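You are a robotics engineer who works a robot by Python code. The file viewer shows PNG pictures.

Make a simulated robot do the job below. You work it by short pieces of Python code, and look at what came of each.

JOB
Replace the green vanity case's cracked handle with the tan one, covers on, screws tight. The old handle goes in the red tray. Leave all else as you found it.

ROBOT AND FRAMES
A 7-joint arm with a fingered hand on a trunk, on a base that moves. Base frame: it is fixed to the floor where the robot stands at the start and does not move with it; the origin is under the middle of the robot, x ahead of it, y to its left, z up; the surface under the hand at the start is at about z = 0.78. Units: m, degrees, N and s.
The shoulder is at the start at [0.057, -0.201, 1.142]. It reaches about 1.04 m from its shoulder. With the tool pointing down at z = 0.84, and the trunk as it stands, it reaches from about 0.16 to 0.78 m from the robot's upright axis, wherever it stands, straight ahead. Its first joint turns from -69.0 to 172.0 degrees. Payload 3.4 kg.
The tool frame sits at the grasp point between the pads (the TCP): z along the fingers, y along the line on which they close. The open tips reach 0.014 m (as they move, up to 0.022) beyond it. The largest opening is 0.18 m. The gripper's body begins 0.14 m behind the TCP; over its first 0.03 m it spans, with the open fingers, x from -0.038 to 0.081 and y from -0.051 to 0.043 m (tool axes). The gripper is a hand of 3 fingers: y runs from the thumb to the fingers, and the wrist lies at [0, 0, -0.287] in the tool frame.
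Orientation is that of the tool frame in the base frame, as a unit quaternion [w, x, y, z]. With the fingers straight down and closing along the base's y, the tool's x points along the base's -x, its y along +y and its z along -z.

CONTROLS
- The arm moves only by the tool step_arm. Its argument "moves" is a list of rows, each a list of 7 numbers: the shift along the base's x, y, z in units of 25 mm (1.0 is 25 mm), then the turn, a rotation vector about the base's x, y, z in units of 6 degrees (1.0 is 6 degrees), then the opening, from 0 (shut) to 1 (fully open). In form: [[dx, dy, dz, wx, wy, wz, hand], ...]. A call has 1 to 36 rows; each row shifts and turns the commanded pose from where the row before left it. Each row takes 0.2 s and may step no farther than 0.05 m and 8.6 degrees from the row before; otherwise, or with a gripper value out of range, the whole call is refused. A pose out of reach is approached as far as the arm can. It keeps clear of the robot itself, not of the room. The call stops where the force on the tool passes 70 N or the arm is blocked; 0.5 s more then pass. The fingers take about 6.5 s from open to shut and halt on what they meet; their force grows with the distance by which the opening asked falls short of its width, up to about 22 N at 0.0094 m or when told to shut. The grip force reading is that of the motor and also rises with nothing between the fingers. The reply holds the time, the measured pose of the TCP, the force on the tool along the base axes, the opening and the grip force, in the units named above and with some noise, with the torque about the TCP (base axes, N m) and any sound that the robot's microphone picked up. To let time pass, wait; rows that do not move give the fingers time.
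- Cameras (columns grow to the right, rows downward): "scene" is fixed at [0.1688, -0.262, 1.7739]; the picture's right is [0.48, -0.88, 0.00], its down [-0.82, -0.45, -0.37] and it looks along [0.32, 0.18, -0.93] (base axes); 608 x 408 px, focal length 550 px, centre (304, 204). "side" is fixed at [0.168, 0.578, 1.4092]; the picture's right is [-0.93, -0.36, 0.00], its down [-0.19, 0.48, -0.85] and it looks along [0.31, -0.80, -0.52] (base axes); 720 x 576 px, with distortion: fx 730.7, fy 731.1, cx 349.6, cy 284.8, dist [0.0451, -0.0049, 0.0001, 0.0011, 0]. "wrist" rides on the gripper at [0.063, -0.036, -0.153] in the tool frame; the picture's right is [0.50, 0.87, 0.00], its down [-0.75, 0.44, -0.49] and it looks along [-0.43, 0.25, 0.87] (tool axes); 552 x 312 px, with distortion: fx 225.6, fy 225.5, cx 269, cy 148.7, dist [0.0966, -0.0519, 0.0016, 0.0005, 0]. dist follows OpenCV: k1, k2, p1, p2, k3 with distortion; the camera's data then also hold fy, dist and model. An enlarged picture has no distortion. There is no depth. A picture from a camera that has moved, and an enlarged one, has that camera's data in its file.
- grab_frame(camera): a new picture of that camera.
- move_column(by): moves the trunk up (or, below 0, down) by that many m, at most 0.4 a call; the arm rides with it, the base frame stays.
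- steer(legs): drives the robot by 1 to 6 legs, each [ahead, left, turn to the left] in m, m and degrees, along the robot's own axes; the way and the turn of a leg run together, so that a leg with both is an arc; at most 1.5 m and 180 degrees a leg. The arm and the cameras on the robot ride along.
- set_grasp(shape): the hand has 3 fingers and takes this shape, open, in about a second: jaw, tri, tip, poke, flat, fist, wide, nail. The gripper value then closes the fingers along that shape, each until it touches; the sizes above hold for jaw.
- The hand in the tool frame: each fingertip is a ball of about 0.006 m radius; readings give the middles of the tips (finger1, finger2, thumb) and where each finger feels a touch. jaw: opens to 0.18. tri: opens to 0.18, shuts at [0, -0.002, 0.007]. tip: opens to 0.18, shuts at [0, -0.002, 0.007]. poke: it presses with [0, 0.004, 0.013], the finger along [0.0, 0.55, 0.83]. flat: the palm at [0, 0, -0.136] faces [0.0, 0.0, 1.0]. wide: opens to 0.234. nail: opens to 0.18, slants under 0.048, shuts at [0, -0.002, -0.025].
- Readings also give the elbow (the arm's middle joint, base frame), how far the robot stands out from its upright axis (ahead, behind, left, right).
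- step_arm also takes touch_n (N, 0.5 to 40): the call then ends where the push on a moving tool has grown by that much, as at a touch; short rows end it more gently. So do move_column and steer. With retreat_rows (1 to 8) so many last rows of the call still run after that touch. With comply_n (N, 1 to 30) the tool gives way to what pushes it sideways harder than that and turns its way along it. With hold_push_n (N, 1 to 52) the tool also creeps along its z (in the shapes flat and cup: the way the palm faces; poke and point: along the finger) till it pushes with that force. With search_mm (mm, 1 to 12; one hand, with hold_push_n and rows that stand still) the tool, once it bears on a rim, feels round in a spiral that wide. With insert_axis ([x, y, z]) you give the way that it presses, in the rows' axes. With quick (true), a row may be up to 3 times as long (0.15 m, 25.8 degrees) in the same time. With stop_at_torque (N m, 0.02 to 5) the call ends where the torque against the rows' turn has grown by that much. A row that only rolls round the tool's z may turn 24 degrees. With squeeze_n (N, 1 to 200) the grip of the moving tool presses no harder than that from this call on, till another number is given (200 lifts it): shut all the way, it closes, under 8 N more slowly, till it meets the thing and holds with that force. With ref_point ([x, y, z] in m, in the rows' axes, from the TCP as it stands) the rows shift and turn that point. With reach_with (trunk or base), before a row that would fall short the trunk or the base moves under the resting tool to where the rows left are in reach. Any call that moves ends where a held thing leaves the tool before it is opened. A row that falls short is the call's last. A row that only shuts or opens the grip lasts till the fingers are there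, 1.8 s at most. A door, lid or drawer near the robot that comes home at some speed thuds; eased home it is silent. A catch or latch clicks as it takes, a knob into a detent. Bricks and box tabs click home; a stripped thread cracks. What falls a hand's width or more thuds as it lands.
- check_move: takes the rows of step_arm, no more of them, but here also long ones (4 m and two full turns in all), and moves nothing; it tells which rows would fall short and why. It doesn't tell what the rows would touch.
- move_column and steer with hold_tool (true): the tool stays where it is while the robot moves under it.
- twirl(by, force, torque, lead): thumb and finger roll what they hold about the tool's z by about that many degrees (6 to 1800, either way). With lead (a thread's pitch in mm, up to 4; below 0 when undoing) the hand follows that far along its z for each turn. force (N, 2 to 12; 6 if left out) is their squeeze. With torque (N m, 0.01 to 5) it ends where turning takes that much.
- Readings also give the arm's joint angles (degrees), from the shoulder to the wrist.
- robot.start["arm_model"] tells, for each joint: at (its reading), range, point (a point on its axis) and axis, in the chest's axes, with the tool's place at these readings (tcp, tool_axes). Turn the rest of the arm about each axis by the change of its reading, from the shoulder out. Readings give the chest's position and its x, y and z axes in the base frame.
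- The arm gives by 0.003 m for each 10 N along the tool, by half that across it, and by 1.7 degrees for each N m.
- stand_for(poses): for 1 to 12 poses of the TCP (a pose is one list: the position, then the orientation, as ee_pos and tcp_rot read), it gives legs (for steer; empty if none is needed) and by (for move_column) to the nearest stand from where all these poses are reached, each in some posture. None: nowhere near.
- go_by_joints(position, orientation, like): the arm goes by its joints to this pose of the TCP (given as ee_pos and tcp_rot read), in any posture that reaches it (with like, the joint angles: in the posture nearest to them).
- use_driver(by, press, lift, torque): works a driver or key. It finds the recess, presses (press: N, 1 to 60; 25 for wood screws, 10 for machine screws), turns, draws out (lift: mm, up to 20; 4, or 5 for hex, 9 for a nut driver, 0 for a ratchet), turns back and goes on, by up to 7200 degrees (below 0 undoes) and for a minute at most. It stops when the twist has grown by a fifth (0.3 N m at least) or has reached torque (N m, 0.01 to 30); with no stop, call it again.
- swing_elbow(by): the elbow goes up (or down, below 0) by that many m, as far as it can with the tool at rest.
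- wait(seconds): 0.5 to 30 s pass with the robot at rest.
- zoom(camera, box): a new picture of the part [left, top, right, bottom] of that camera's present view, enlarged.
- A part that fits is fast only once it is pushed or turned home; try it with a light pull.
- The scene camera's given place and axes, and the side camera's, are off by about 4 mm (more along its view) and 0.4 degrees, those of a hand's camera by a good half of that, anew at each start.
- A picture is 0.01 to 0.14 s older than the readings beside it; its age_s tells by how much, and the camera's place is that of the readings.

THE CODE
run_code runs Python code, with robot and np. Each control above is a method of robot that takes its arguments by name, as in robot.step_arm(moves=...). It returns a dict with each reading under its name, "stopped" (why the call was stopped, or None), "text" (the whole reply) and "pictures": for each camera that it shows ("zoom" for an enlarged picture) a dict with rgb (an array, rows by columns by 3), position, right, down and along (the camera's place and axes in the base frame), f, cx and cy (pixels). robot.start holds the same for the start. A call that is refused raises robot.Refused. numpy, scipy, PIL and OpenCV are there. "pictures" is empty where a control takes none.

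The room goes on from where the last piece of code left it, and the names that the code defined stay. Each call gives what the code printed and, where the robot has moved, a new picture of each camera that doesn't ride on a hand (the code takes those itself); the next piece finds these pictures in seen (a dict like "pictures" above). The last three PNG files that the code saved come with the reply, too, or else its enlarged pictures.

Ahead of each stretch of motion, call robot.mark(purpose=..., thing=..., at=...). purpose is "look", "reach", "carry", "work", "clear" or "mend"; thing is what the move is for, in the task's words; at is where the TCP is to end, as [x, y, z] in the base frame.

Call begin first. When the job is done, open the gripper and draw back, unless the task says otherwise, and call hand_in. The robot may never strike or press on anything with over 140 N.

Request:
begin()

```text
The code runs in /workdir/runs/start0.
time_s: 0.0
ee_pos: [0.42, -0.3151, 1.0949]
tcp_rot: [0.0, 0.001, 1.0, 0.001]
contact_force: [0.9, -0.7, 0.4]
torque: [-0.01, 0.03, 0.01]
finger_gap: 0.1801
gripper_force: 0.0
shape: jaw
fingertips: [[0.0828, 0.0476, 0.0065], [-0.084, 0.0476, 0.0064], [-0.0007, -0.0953, 0.0068]]
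joint angles: [2.8, 130.4, 14.8, 108.2, -49.3, 85.1, 113.5]
elbow: [0.1079, -0.4886, 1.3967]
trunk travel left (down, up): [-0.25, 0.292]
robot x, y, heading: [0.0015, 0.0007, -0.0]
stands out: [0.512, 0.255, 0.238, 0.581]
chest position: [0.0402, -0.006, 1.1436]
chest axes: [[0.9921, 0.0006, -0.1257], [0.0, 1.0, 0.0051], [0.1257, -0.005, 0.9921]]
at 0 s; pictures: scene, side
```

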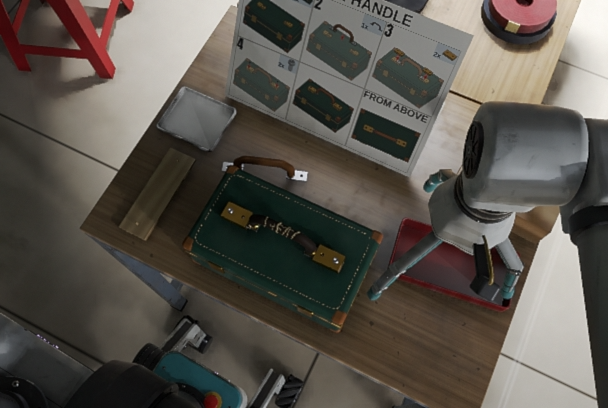

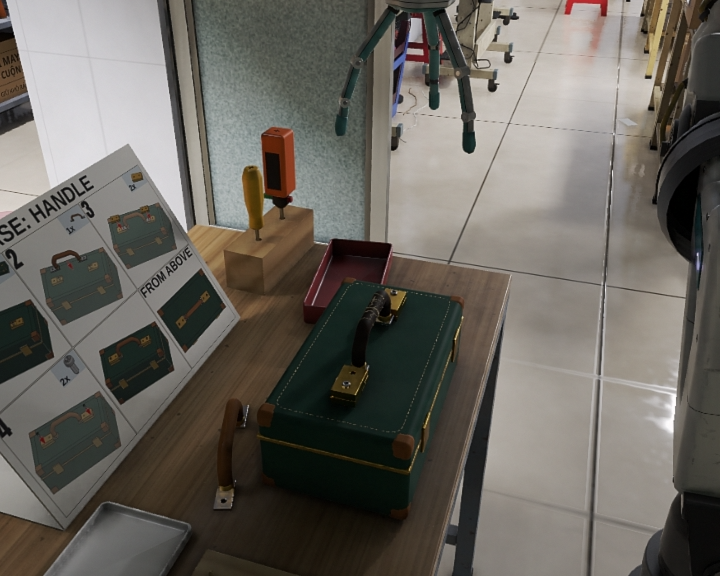

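```python
from PIL import Image
import json
print({k:(v if k not in('pictures','text') else None) for k,v in robot.start.items()})
for k,p in robot.start['pictures'].items():
    print(k,{a:b for a,b in p.items() if a!='rgb'})
def zm(cam,box,name=None):
    r=robot.zoom(camera=cam,box=box)
    p=r['pictures']['zoom']
    if name: Image.fromarray(p['rgb']).save(name)
    return p
z1=zm('scene',[220,0,480,180],'a.png')
z2=zm('side',[0,140,250,530],'b.png')
z3=zm('scene',[200,140,380,290],'c.png')
print(z1['rgb'].shape,{a:b for a,b in z1.items() if a!='rgb'})
```

```text
{'stopped': None, 'text': None, 'time_s': 0.0, 'ee_pos': [0.42, -0.3151, 1.0949], 'tcp_rot': [0.0, 0.001, 1.0, 0.001], 'contact_force': [0.9, -0.7, 0.4], 'torque': [-0.01, 0.03, 0.01], 'finger_gap': 0.1801, 'gripper_force': 0.0, 'shape': 'jaw', 'fingertips': [[0.0828, 0.0476, 0.0065], [-0.084, 0.0476, 0.0064], [-0.0007, -0.0953, 0.0068]], 'joint angles': [2.8, 130.4, 14.8, 108.2, -49.3, 85.1, 113.5], 'elbow': [0.1079, -0.4886, 1.3967], 'trunk travel left (down, up)': [-0.25, 0.292], 'robot x, y, heading': [0.0015, 0.0007, -0.0], 'stands out': [0.512, 0.255, 0.238, 0.581], 'chest position': [0.0402, -0.006, 1.1436], 'chest axes': [[0.9921, 0.0006, -0.1257], [0.0, 1.0, 0.0051], [0.1257, -0.005, 0.9921]], 'pictures': None, 'arm_model': {'at': [2.82, 130.43, 14.84, 108.23, -49.34, 85.09, 113.54], 'range': [[-66.0, 170.0], [-23.0, 147.0], [-147.0, 147.0], [2.0, 144.0], [-164.0, 164.0], [-115.0, 115.0], [-172.0, 172.0]], 'point': [[0.0171, -0.1202, 0.0009], [0.017, -0.1952, 0.0013], [0.0131, -0.2827, 0.0765], [0.0346, -0.4815, 0.2598], [0.1475, -0.458, 0.2853], [0.3432, -0.3016, 0.2881], [0.3502, -0.3021, 0.2335]], 'axis': [[-0.0006, -1.0, 0.005], [-0.9987, 0.0004, -0.0517], [-0.034, -0.758, 0.6514], [-0.2934, 0.6306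, 0.7185], [0.9181, 0.3955, 0.0278], [-0.3934, 0.9175, -0.059], [0.1273, -0.0093, -0.9918]], 'slides': [False, False, False, False, False, False, False], 'tcp': [0.3797, -0.3042, 0.0032], 'tool_axes': [[-0.9919, 0.0018, -0.1273], [0.0029, 1.0, -0.009], [0.1273, -0.0093, -0.9918]]}}
scene {'position': array([ 0.1688, -0.262 ,  1.7739]), 'right': array([ 0.4821, -0.8761,  0.    ]), 'down': array([-0.8151, -0.4486, -0.3667]), 'along': array([ 0.3213,  0.1768, -0.9303]), 'f': 549.7, 'cx': 304.0, 'cy': 204.0, 'age_s': 0.107}
wrist {'position': array([ 0.3561, -0.3521,  1.2482]), 'right': array([-0.4978,  0.8673,  0.0009]), 'down': array([0.7551, 0.433 , 0.4923]), 'along': array([ 0.4266,  0.2458, -0.8704]), 'f': 225.6, 'cx': 269.0, 'cy': 148.7, 'fy': 225.5, 'dist': array([ 0.0966, -0.0519,  0.0016,  0.0005,  0.    ]), 'model': 'radial', 'age_s': 0.049}
side {'position': array([0.168 , 0.578 , 1.4092]), 'right': array([-0.9337, -0.358 ,  0.    ]), 'down': array([-0.1859,  0.4849, -0.8546]), 'along': array([ 0.3059, -0.798 , -0.5193]), 'f': 730.7, 'cx': 349.6, 'cy': 284.8, 'fy': 731.1, 'dist': array([ 0.0451, -0.0049,  0.0001,  0.0011,  0.    ]), 'model': 'radial', 'age_s': 0.107}
(408, 608, 3) {'position': array([ 0.1688, -0.262 ,  1.7739]), 'right': array([ 0.4821, -0.8761,  0.    ]), 'down': array([-0.8151, -0.4486, -0.3667]), 'along': array([ 0.3213,  0.1768, -0.9303]), 'f': 1245.9, 'cx': 199.7, 'cy': 462.4, 'age_s': 0.107}
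at 0 s; pictures: a.png, b.png, c.png
```

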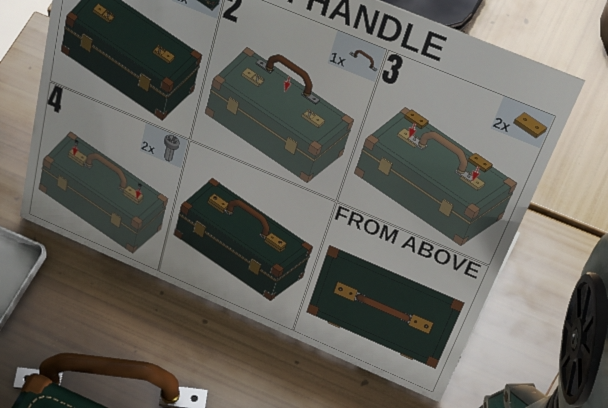

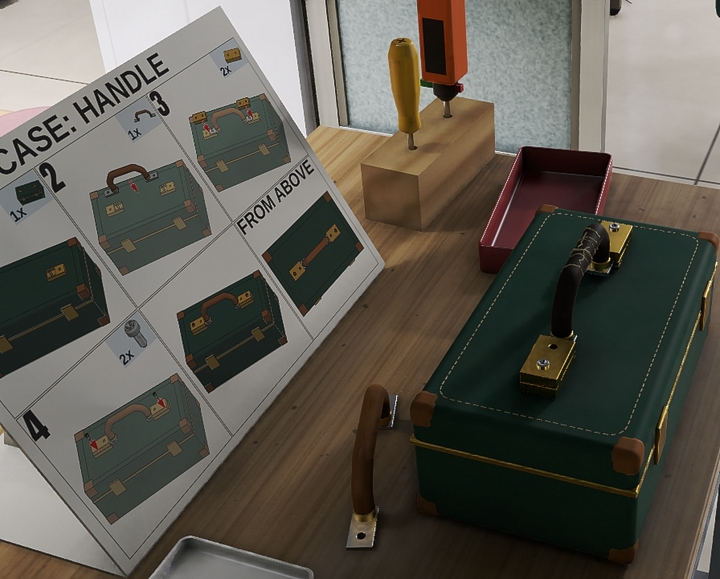

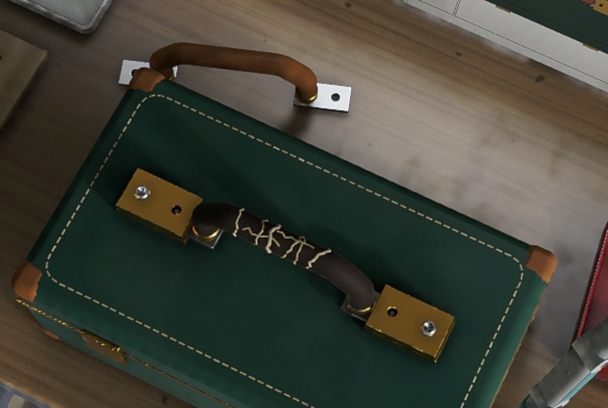

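```python
z1=zm('side',[320,345,390,415],'a.png')
z2=zm('side',[215,115,335,300],'b.png')
w=robot.grab_frame(camera='wrist')['pictures']['wrist']
Image.fromarray(w['rgb']).resize((1104,624),Image.LANCZOS).save('c.png')
```

```text
at 0 s; pictures: a.png, b.png, c.png
```

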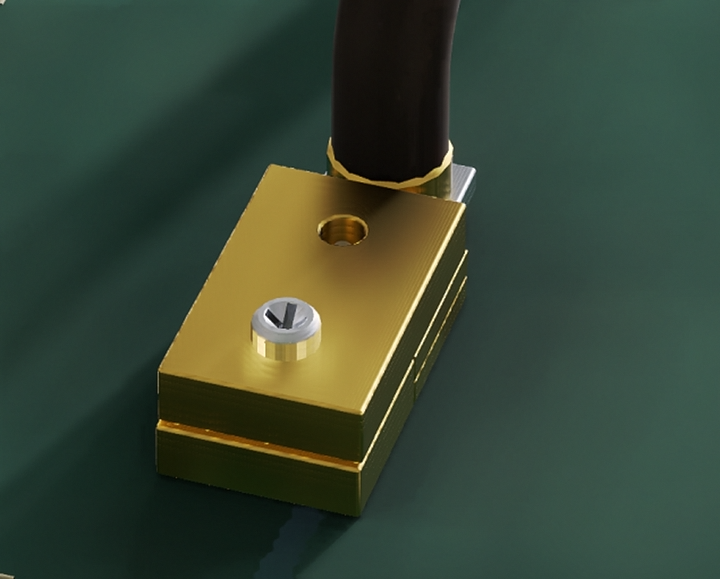

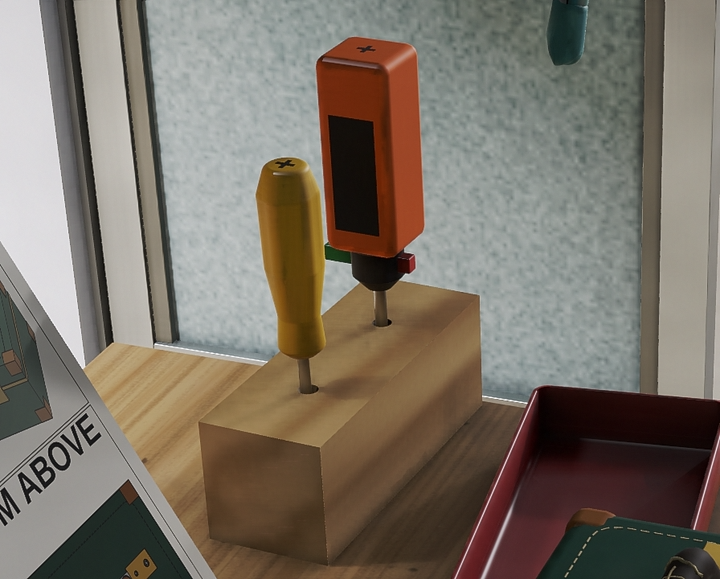

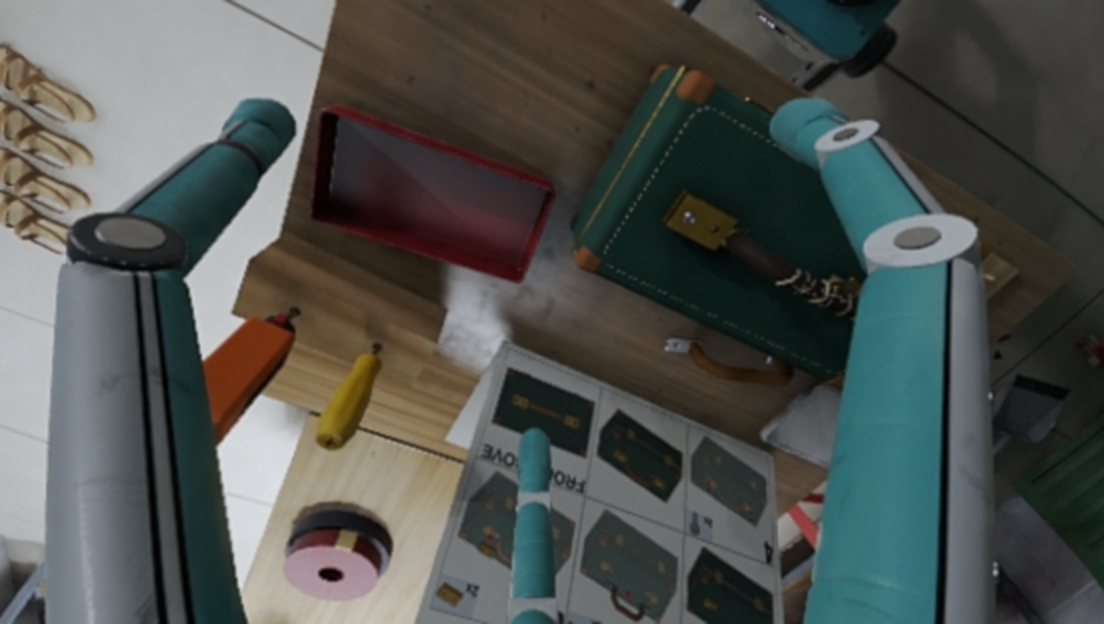

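```python
z1=zm('scene',[230,0,320,60],'a.png')
z2=zm('scene',[300,10,390,85],'b.png')
z3=zm('scene',[368,35,468,110],'c.png')
```

```text
at 0 s; pictures: a.png, b.png, c.png
```

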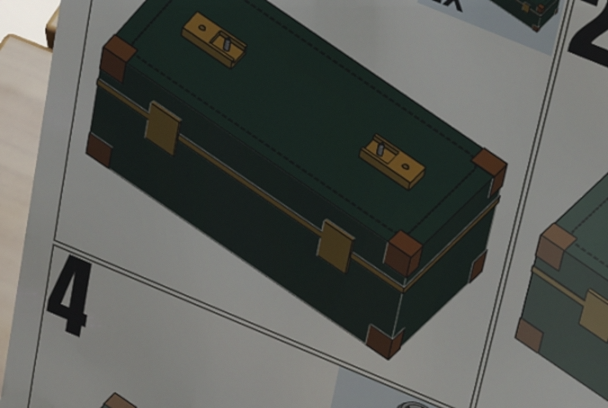

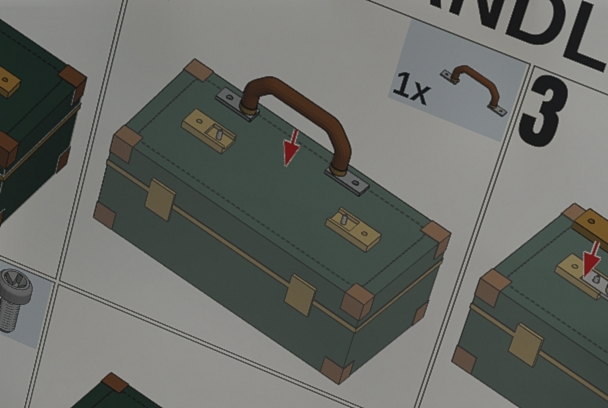

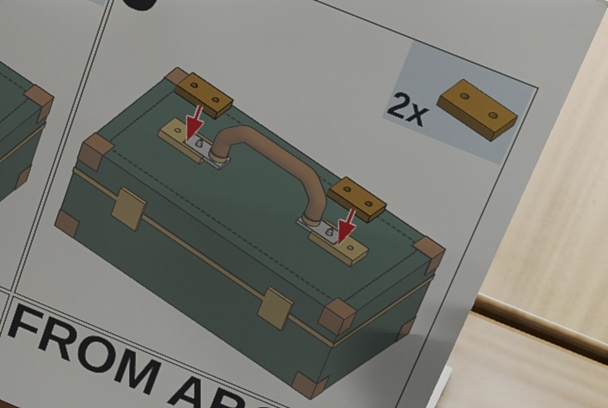

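```python
z1=zm('scene',[225,50,310,120],'a.png')
z2=zm('scene',[100,70,260,250],'b.png')
z3=zm('side',[180,385,290,525],'c.png')
```

```text
at 0 s; pictures: a.png, b.png, c.png
```

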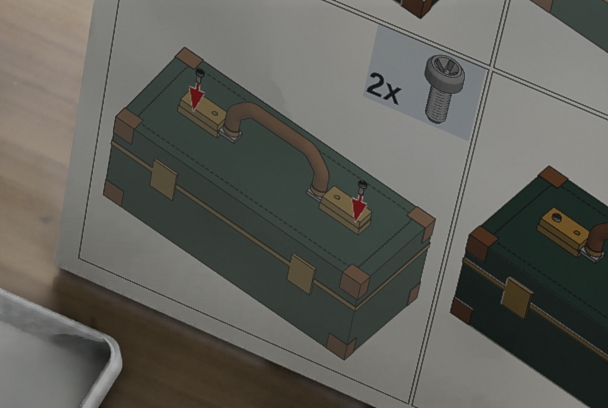

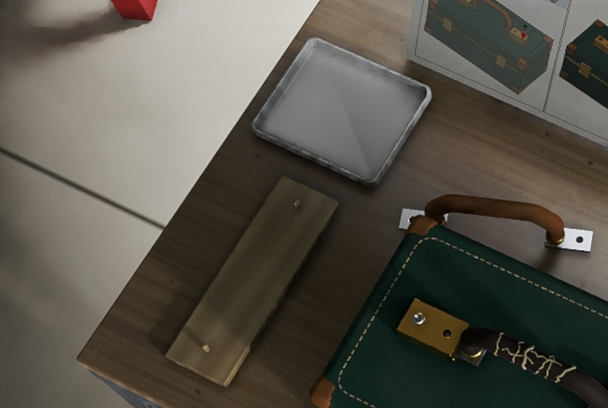

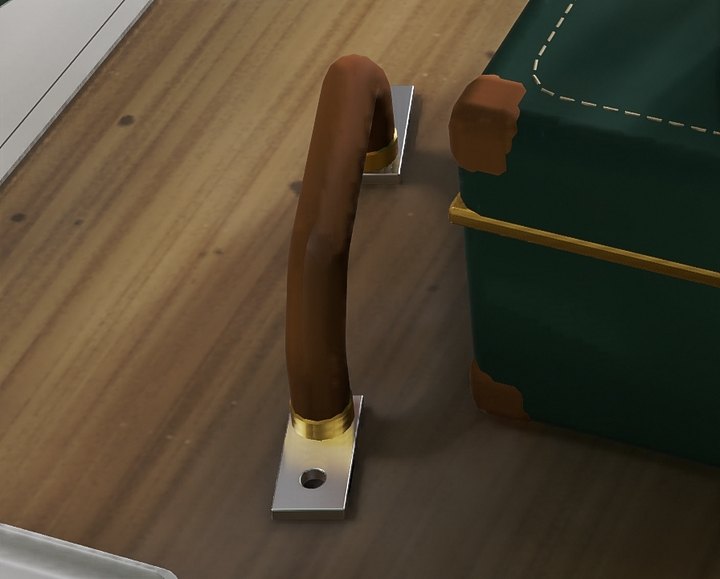

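```python
z1=zm('scene',[110,140,210,245],'a.png')
z2=zm('side',[30,490,330,576],'b.png')
z3=zm('side',[245,175,315,235],'c.png')
```

```text
at 0 s; pictures: a.png, b.png, c.png
```

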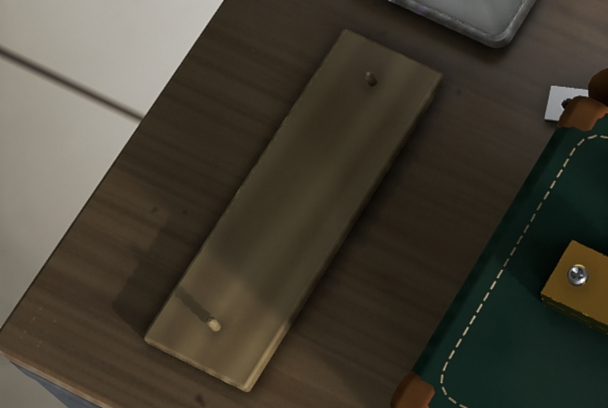

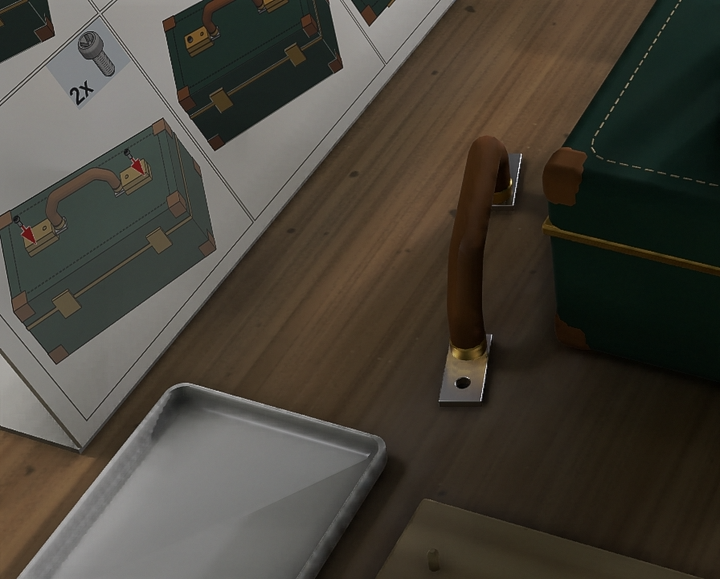

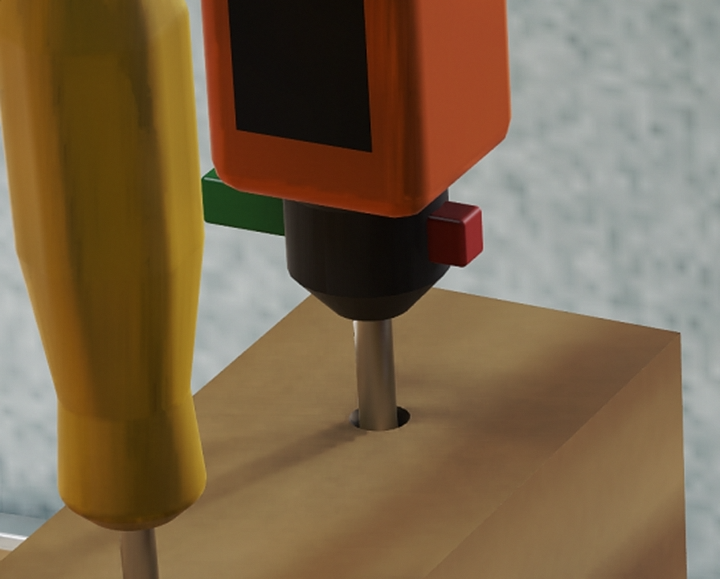

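```python
import cv2
from PIL import ImageDraw
from scipy.spatial.transform import Rotation as Rot
from scipy.optimize import least_squares
np.set_printoptions(precision=4,suppress=True,linewidth=150)
def camR(p):
    M=np.array([p['right'],p['down'],p['along']],float)
    U,S,Vt=np.linalg.svd(M); return U@Vt
def ray(p,u,v):
    if p.get('dist') is not None:
        K=np.array([[p['f'],0,p['cx']],[0,p.get('fy',p['f']),p['cy']],[0,0,1]])
        x,y=cv2.undistortPoints(np.array([[[u,v]]],float),K,np.array(p['dist'],float))[0,0]
    else:
        x,y=(u-p['cx'])/p['f'],(v-p['cy'])/p.get('fy',p['f'])
    d=camR(p).T@np.array([x,y,1.]); return np.array(p['position'],float),d/np.linalg.norm(d)
def proj(p,X):
    X=np.atleast_2d(X); c=(camR(p)@(X-p['position']).T).T
    K=np.array([[p['f'],0,p['cx']],[0,p.get('fy',p['f']),p['cy']],[0,0,1]])
    d=np.array(p['dist'],float) if p.get('dist') is not None else np.zeros(5)
    return cv2.projectPoints(c.reshape(-1,1,3).astype(float),np.zeros(3),np.zeros(3),K,d)[0].reshape(-1,2)
def tri(*obs):
    A=np.zeros((3,3));b=np.zeros(3);rs=[ray(*o) for o in obs]
    for o,d in rs:
        M=np.eye(3)-np.outer(d,d);A+=M;b+=M@o
    X=np.linalg.solve(A,b)
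    return X,[round(float(np.linalg.norm(np.cross(X-o,d))),4) for o,d in rs]
def onz(p,u,v,z):
    o,d=ray(p,u,v); return o+d*(z-o[2])/d[2]
SZ={'scene':(608,408),'side':(720,576),'wrist':(552,312)}
def zc(cam,u,v,k=6,name=None):
    W,H=SZ[cam];w,h=W/k,H/k
    l=min(max(u-w/2,0),W-w);t=min(max(v-h/2,0),H-h)
    p=zm(cam,[int(round(l)),int(round(t)),int(round(l+w)),int(round(t+h))],name); p['cam']=cam
    return p
def grid(p,name,s=2,step=50,crop=None):
    im=Image.fromarray(p['rgb'] if isinstance(p,dict) else p)
    x0,y0=0,0
    if crop: im=im.crop(crop);x0,y0=crop[:2]
    W,H=im.size
    im=im.resize((int(W*s),int(H*s)),Image.BICUBIC);d=ImageDraw.Draw(im)
    for x in range(-(-x0//step)*step,x0+W,step):
        d.text(((x-x0+.5)*s+2,0),str(x),fill=(255,255,0))
        for y in range(-(-y0//step)*step,y0+H,step):
            X,Y=(x-x0+.5)*s,(y-y0+.5)*s
            d.line([X-3,Y,X+3,Y],fill=(0,255,255));d.line([X,Y-3,X,Y+3],fill=(0,255,255))
    for y in range(-(-y0//step)*step,y0+H,step): d.text((0,(y-y0+.5)*s+2),str(y),fill=(255,255,0))
    im.save(name)
S0=robot.start['pictures']['scene'];D0=robot.start['pictures']['side'];W0=robot.start['pictures']['wrist']
sL=zc('scene',240,215);sR=zc('scene',325,258);dL=zc('side',352,378);dR=zc('side',390,305)
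grid(sL,'a.png',4,20,(180,110,400,300));grid(sR,'b.png',4,20,(200,110,430,300))
print({a:b for a,b in sL.items() if a!='rgb'},{a:b for a,b in dL.items() if a!='rgb'},sL['rgb'].shape,dL['rgb'].shape)
grid(dR,'c.png',4,20,(270,150,500,400))
```

```text
{'position': array([ 0.1688, -0.262 ,  1.7739]), 'right': array([ 0.4821, -0.8761,  0.    ]), 'down': array([-0.8151, -0.4486, -0.3667]), 'along': array([ 0.3213,  0.1768, -0.9303]), 'f': 3276.4, 'cx': 685.5, 'cy': 138.4, 'age_s': 0.107, 'cam': 'scene'} {'position': array([0.168 , 0.578 , 1.4092]), 'right': array([-0.9337, -0.358 ,  0.    ]), 'down': array([-0.1859,  0.4849, -0.8546]), 'along': array([ 0.3059, -0.798 , -0.5193]), 'f': 4388.9, 'cx': 345.6, 'cy': -269.5, 'age_s': 0.107, 'cam': 'side'} (408, 608, 3) (579, 720, 3)
at 0 s; pictures: a.png, b.png, c.png
```

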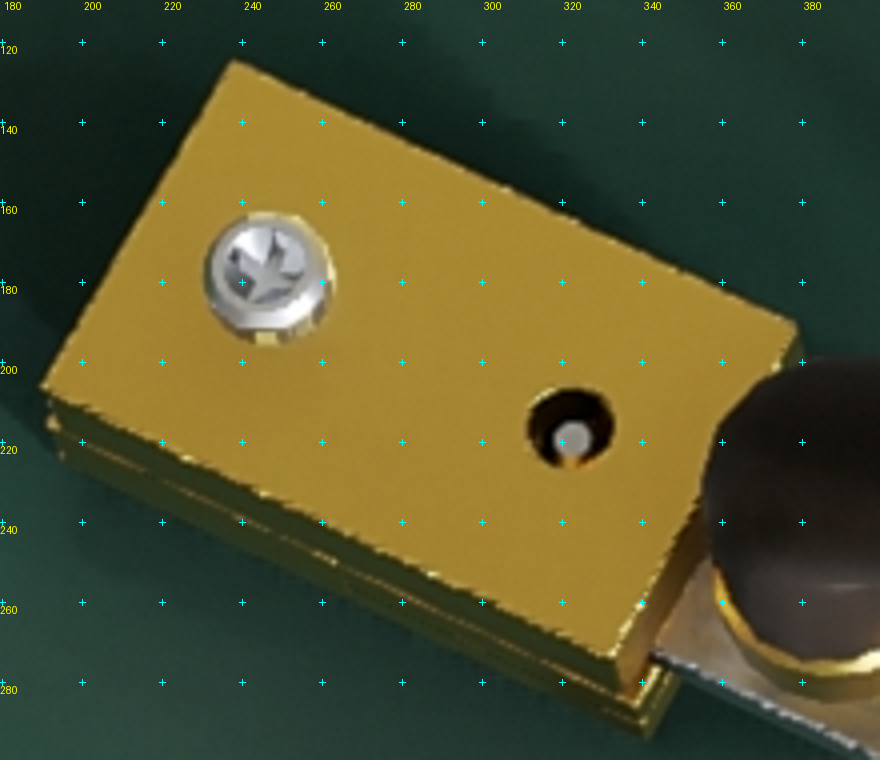

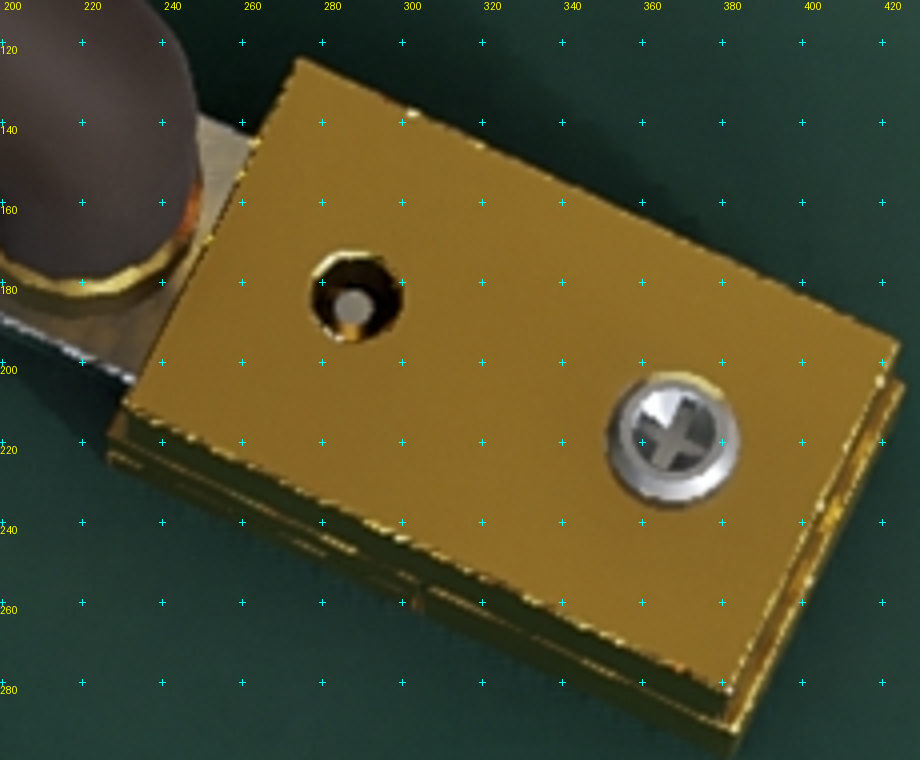

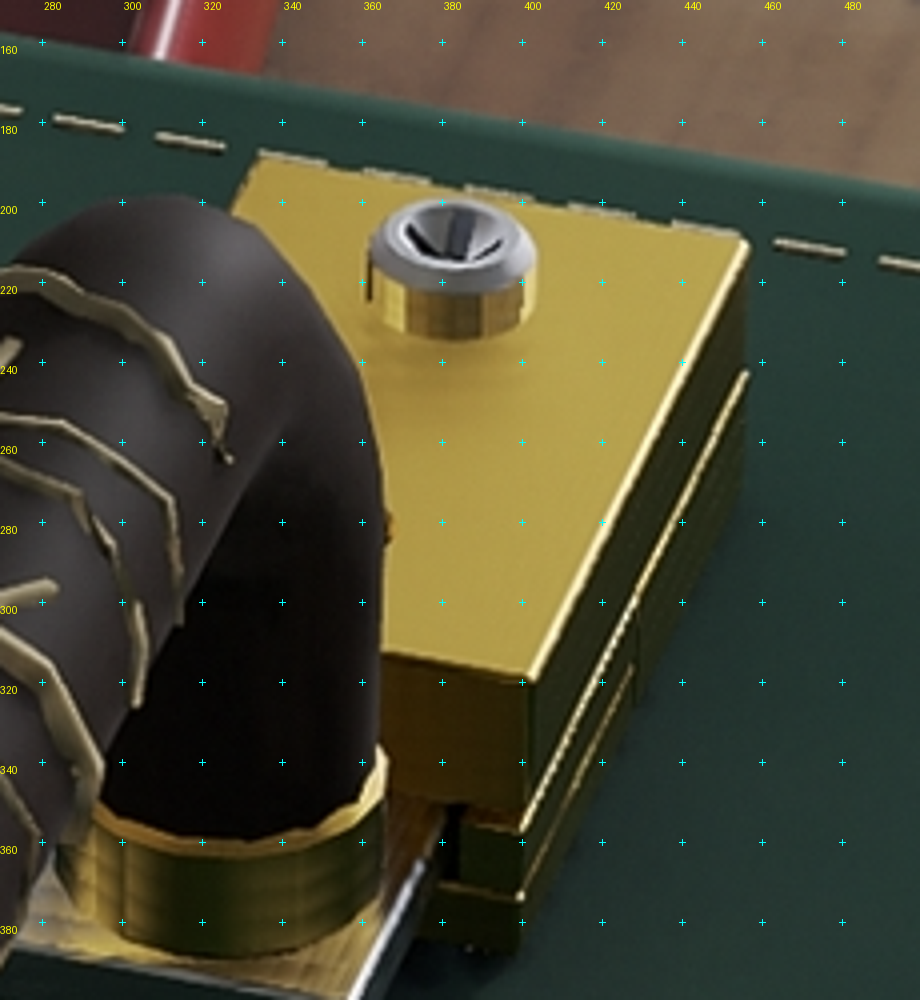

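```python
def q2R(q): return Rot.from_quat([q[1],q[2],q[3],q[0]]).as_matrix()
def R2q(R):
    q=Rot.from_matrix(R).as_quat(); return [q[3],q[0],q[1],q[2]]
def tipsW(r): return np.array(r['ee_pos'])+(q2R(r['tcp_rot'])@np.array(r['fingertips']).T).T
T0=tipsW(robot.start);print(T0)
print(proj(S0,T0),proj(D0,T0))
grid(dL,'a.png',4,20,(230,170,480,430))
dT=[zc('side',*uv) for uv in proj(D0,T0)]
sT=[zc('scene',*uv) for uv in proj(S0,T0)]
def tile(ps,Xs,name,half=60,s=3,rad=None,cols=3):
    ims=[]
    for p,X in zip(ps,Xs):
        u,v=proj(p,X)[0]; x0,y0=int(round(u))-half,int(round(v))-half
        im=Image.fromarray(p['rgb']).crop((x0,y0,x0+2*half,y0+2*half)).resize((2*half*s,2*half*s),Image.BICUBIC)
        d=ImageDraw.Draw(im)
        for x in range(-(-x0//20)*20,x0+2*half,20):
            d.text(((x-x0+.5)*s+2,0),str(x),fill=(255,255,0))
            for y in range(-(-y0//20)*20,y0+2*half,20):
                A,B=(x-x0+.5)*s,(y-y0+.5)*s; d.line([A-2,B,A+2,B],fill=(0,255,255));d.line([A,B-2,A,B+2],fill=(0,255,255))
        for y in range(-(-y0//20)*20,y0+2*half,20): d.text((0,(y-y0+.5)*s+2),str(y),fill=(255,255,0))
        A,B=(u-x0+.5)*s,(v-y0+.5)*s
        d.line([A-4,B,A+4,B],fill=(255,0,0));d.line([A,B-4,A,B+4],fill=(255,0,0))
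        if rad:
            r=rad*p['f']/((X-p['position'])@p['along'])*s; d.ellipse([A-r,B-r,A+r,B+r],outline=(255,0,0))
        ims.append(im)
    n=len(ims);w=ims[0].size[0];rows=-(-n//cols)
    out=Image.new('RGB',(w*min(n,cols),w*rows))
    for i,im in enumerate(ims): out.paste(im,((i%cols)*w,(i//cols)*w))
    out.save(name)
tile(dT+sT,list(T0)+list(T0),'b.png',half=70,s=3,rad=0.006)
wR=zc('wrist',352,110);grid(wR,'c.png',3,20,(130,30,430,290))
```

```text
[[ 0.3373 -0.2673  1.0885]
 [ 0.5041 -0.2677  1.0886]
 [ 0.4205 -0.4104  1.0879]]
[[372.3417 296.6165]
 [427.0452 189.6416]
 [503.4224 293.6229]] [[468.2885 147.4117]
 [341.028  130.7652]
 [433.46   106.0737]]
at 0 s; pictures: a.png, b.png, c.png
```

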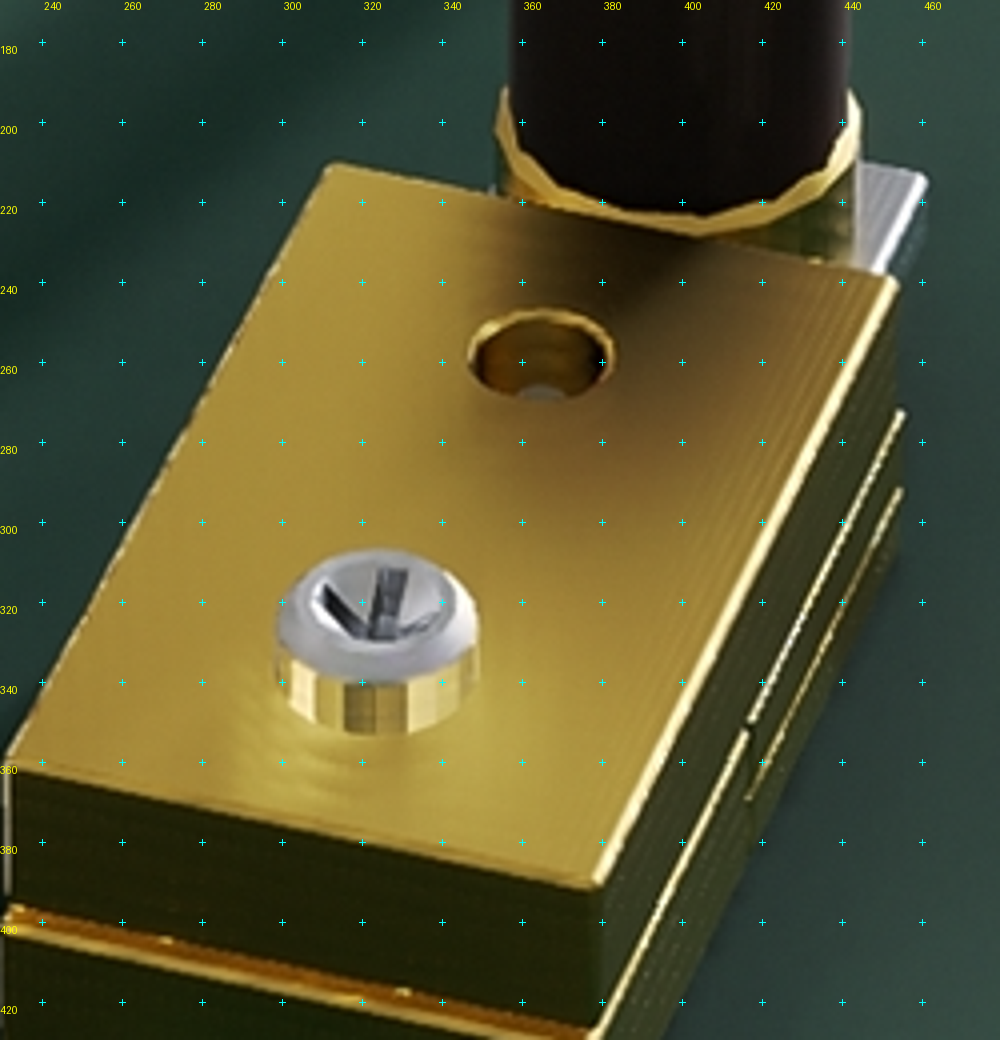

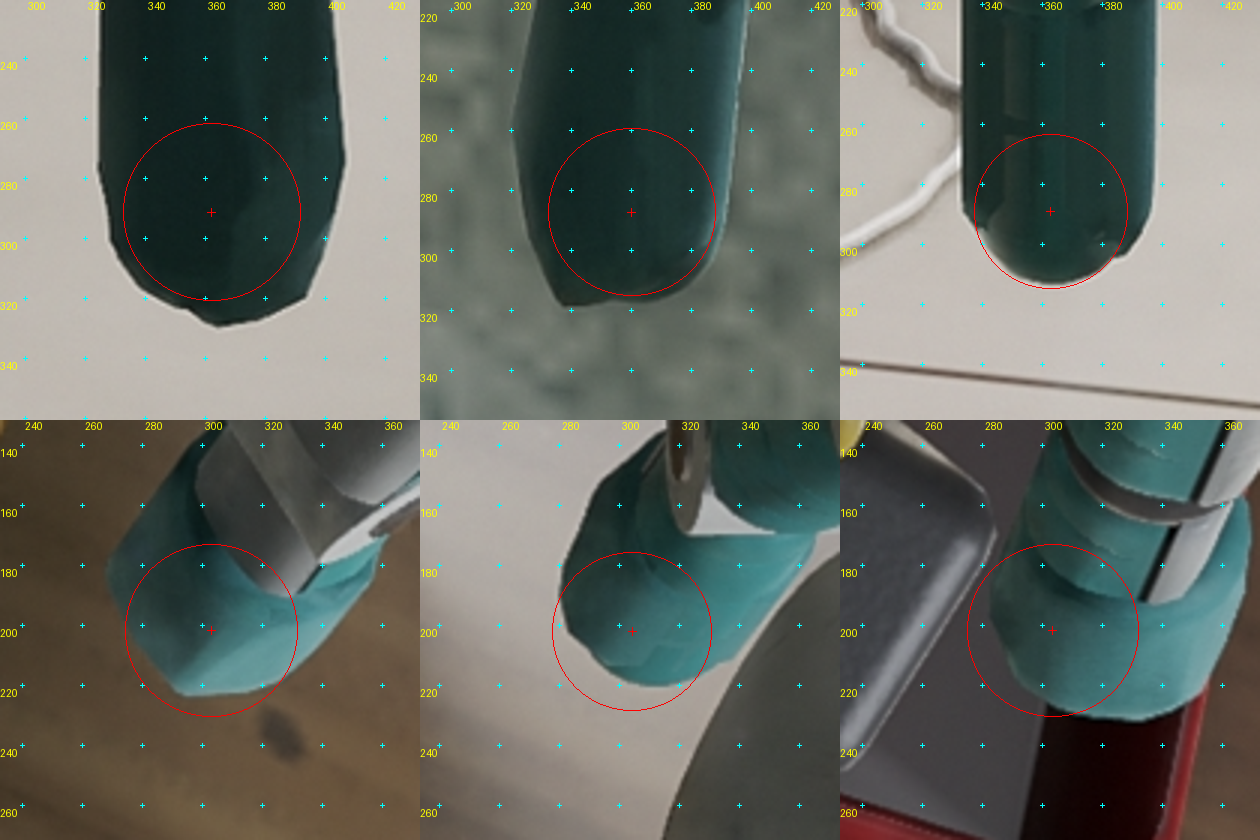

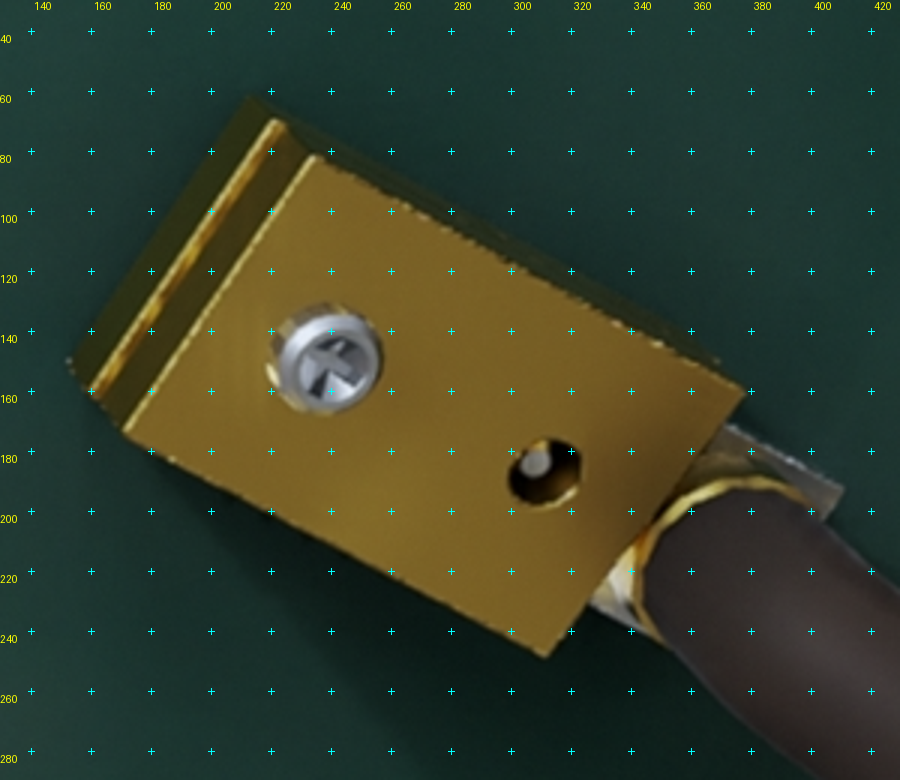

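```python
OBS=[]  # (name, pic, u, v, sigma_px)
FIX=[]  # (X, pic, u, v, sigma_m)
def ob(p,sig=1.0,**kw):
    for k,(u,v) in kw.items(): OBS.append((k,p,u,v,sig))
S0['cam']='scene';D0['cam']='side';W0['cam']='wrist'
ob(sL,Lof=(237.5,124),Lon=(189.5,206),Lin=(333,274),Lif=(379,190),Ls=(245.5,176),Lp=(322,216))
ob(dL,Lif=(311.5,210),Lin=(454,239),Lon=(378.5,390.5),Lof=(230.5,358.5),Ls=(324,319),Lp=(364.5,258))
ob(sR,Rif=(274,123.5),Rin=(230,210),Ron=(382,282.5),Rof=(424.5,195),Rs=(368,218),Rp=(288.5,183.5))
ob(dR,Rof=(334,188),Ron=(456,209),Rin=(402.5,318.5),Rs=(382.5,207.5))
ob(wR,Ron=(233.5,81),Rof=(170.5,173.5),Rif=(311.5,248.5),Rin=(378,159.5),Rs=(239.5,152.5),Rp=(311.5,187))
for p,X,uv in zip(dT+sT,list(T0)*2,[(363,293),(356,287),(363,286),(303,194),(310,193),(320,201)]): FIX.append((X,p,uv[0],uv[1],0.0015))
CAMS=['scene','side','wrist'];CORR={c:np.zeros(6) for c in CAMS}
def cor(p,c=None):
    c=CORR[p['cam']] if c is None else c
    R=camR(p);q=dict(p)
    q['position']=np.array(p['position'])+R.T@c[:3]
    R2=Rot.from_rotvec(c[3:]).as_matrix().T@R
    q['right'],q['down'],q['along']=R2
    return q
def fproj(p,X):
    if p.get('dist') is not None: return proj(p,X)[0]
    c=np.array([p['right'],p['down'],p['along']])@(X-p['position'])
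    return np.array([p['cx']+p['f']*c[0]/c[2],p['cy']+p.get('fy',p['f'])*c[1]/c[2]])
PT={};PRI=[] # (name, axis vector, value, sigma)
def BA(verbose=True):
    names=sorted({o[0] for o in OBS if sum(1 for k in OBS if k[0]==o[0])>1})
    x0=np.concatenate([CORR[c] for c in CAMS]+[tri(*[(cor(p),u,v) for k,p,u,v,s in OBS if k==n])[0] for n in names])
    sg={'scene':[.003,.003,.005]+[np.radians(.3)]*3,'side':[.003,.003,.005]+[np.radians(.3)]*3,'wrist':[.0017,.0017,.003]+[np.radians(.18)]*3}
    use=[o for o in OBS if o[0] in names]
    def f(x):
        C={c:x[6*i:6*i+6] for i,c in enumerate(CAMS)};P={n:x[18+3*i:21+3*i] for i,n in enumerate(names)}
        r=[C[c]/sg[c] for c in CAMS];cache={}
        def g(p):
            if id(p) not in cache: cache[id(p)]=cor(p,C[p['cam']])
            return cache[id(p)]
        for k,p,u,v,s in use: r.append((fproj(g(p),P[k])-[u,v])/s)
        for X,p,u,v,s in FIX:
            q=g(p);r.append((fproj(q,X)-[u,v])/q['f']*((X-q['position'])@q['along'])/s)
        for n,a,val,s in PRI: r.append([(P[n]@np.array(a)-val)/s])
        return np.concatenate(r)
    s=least_squares(f,x0,x_scale=1e-3)
    for i,c in enumerate(CAMS): CORR[c]=s.x[6*i:6*i+6]
    cov=np.linalg.inv(s.jac.T@s.jac);sd=np.sqrt(np.diag(cov))
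    for i,n in enumerate(names): PT[n]=s.x[18+3*i:21+3*i]
    if verbose:
        for c in CAMS: print(c,CORR[c][:3]*1000,np.degrees(CORR[c][3:]))
        res=s.fun[18:18+2*len(use)].reshape(-1,2)
        for i,n in enumerate(names): print(n,PT[n],'sd mm',np.round(sd[18+3*i:21+3*i]*1000,1),'res',[round(float(np.linalg.norm(r)),1) for r,o in zip(res,use) if o[0]==n])
        print('fix',np.round(s.fun[18+2*len(use):],1))
BA()
for a,b in [('Lof','Lon'),('Lof','Lif'),('Ls','Lp'),('Lp','Rp'),('Ls','Rs'),('Rof','Ron'),('Ron','Rin')]: print(a,b,np.linalg.norm((PT[a]-PT[b])[:2]),PT[a]-PT[b])
wD=zc('wrist',150,180,4);grid(wD,'a.png',2,40)
dD=zc('side',275,172,6);grid(dD,'b.png',1.6,40)
dB=zc('side',268,248,6);grid(dB,'c.png',1.6,40)
```

```text
scene [0.1141 0.481  2.186 ] [-0.1567 -0.1223 -0.2261]
side [-0.6598 -0.6427  1.9864] [-0.0046  0.0242  0.1348]
wrist [0.1058 0.2782 1.3679] [-0.0212 -0.0034  0.0096]
Lif [ 0.4084 -0.0297  0.9084] sd mm [1.2 1.4 1.7] res [0.3, 0.2]
Lin [ 0.3808 -0.0313  0.9081] sd mm [1.1 1.4 1.7] res [0.4, 0.3]
Lof [0.4061 0.0156 0.9085] sd mm [1.3 1.5 1.8] res [0.2, 0.1]
Lon [0.3785 0.0143 0.9083] sd mm [1.2 1.5 1.8] res [0.1, 0.0]
Lp [ 0.394  -0.0198  0.9084] sd mm [1.2 1.4 1.7] res [0.1, 0.0]
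Ls [0.3928 0.0041 0.9125] sd mm [1.2 1.5 1.7] res [0.1, 0.1]
Rif [ 0.4142 -0.1551  0.9094] sd mm [1.  1.2 1.7] res [0.4, 0.4]
Rin [ 0.3867 -0.1563  0.9089] sd mm [0.9 1.1 1.4] res [0.6, 0.1, 0.4]
Rof [ 0.4163 -0.2005  0.9088] sd mm [0.9 1.  1.4] res [0.2, 0.2, 0.2]
Ron [ 0.389  -0.2019  0.9087] sd mm [0.9 1.  1.4] res [0.3, 0.2, 0.4]
Rp [ 0.4009 -0.1668  0.9098] sd mm [1.  1.1 1.7] res [0.1, 0.1]
Rs [ 0.4022 -0.1905  0.9127] sd mm [0.9 1.  1.4] res [0.6, 0.2, 0.7]
fix [ 0.  -0.3  0.4  0.2 -0.1  0.3  0.8 -0.1  0.5  0.1 -1.1 -0.6]
Lof Lon 0.027604486869188833 [0.0276 0.0013 0.0002]
Lof Lif 0.04540458193471901 [-0.0023  0.0453  0.0001]
Ls Lp 0.023850592160206387 [-0.0013  0.0238  0.0041]
Lp Rp 0.14716900425205215 [-0.0068  0.147  -0.0013]
Ls Rs 0.19480424130108226 [-0.0094  0.1946 -0.0002]
Rof Ron 0.027351550050678415 [0.0273 0.0013 0.0001]
Ron Rin 0.04557944236090077 [ 0.0024 -0.0455 -0.0002]
at 0 s; pictures: a.png, b.png, c.png
```

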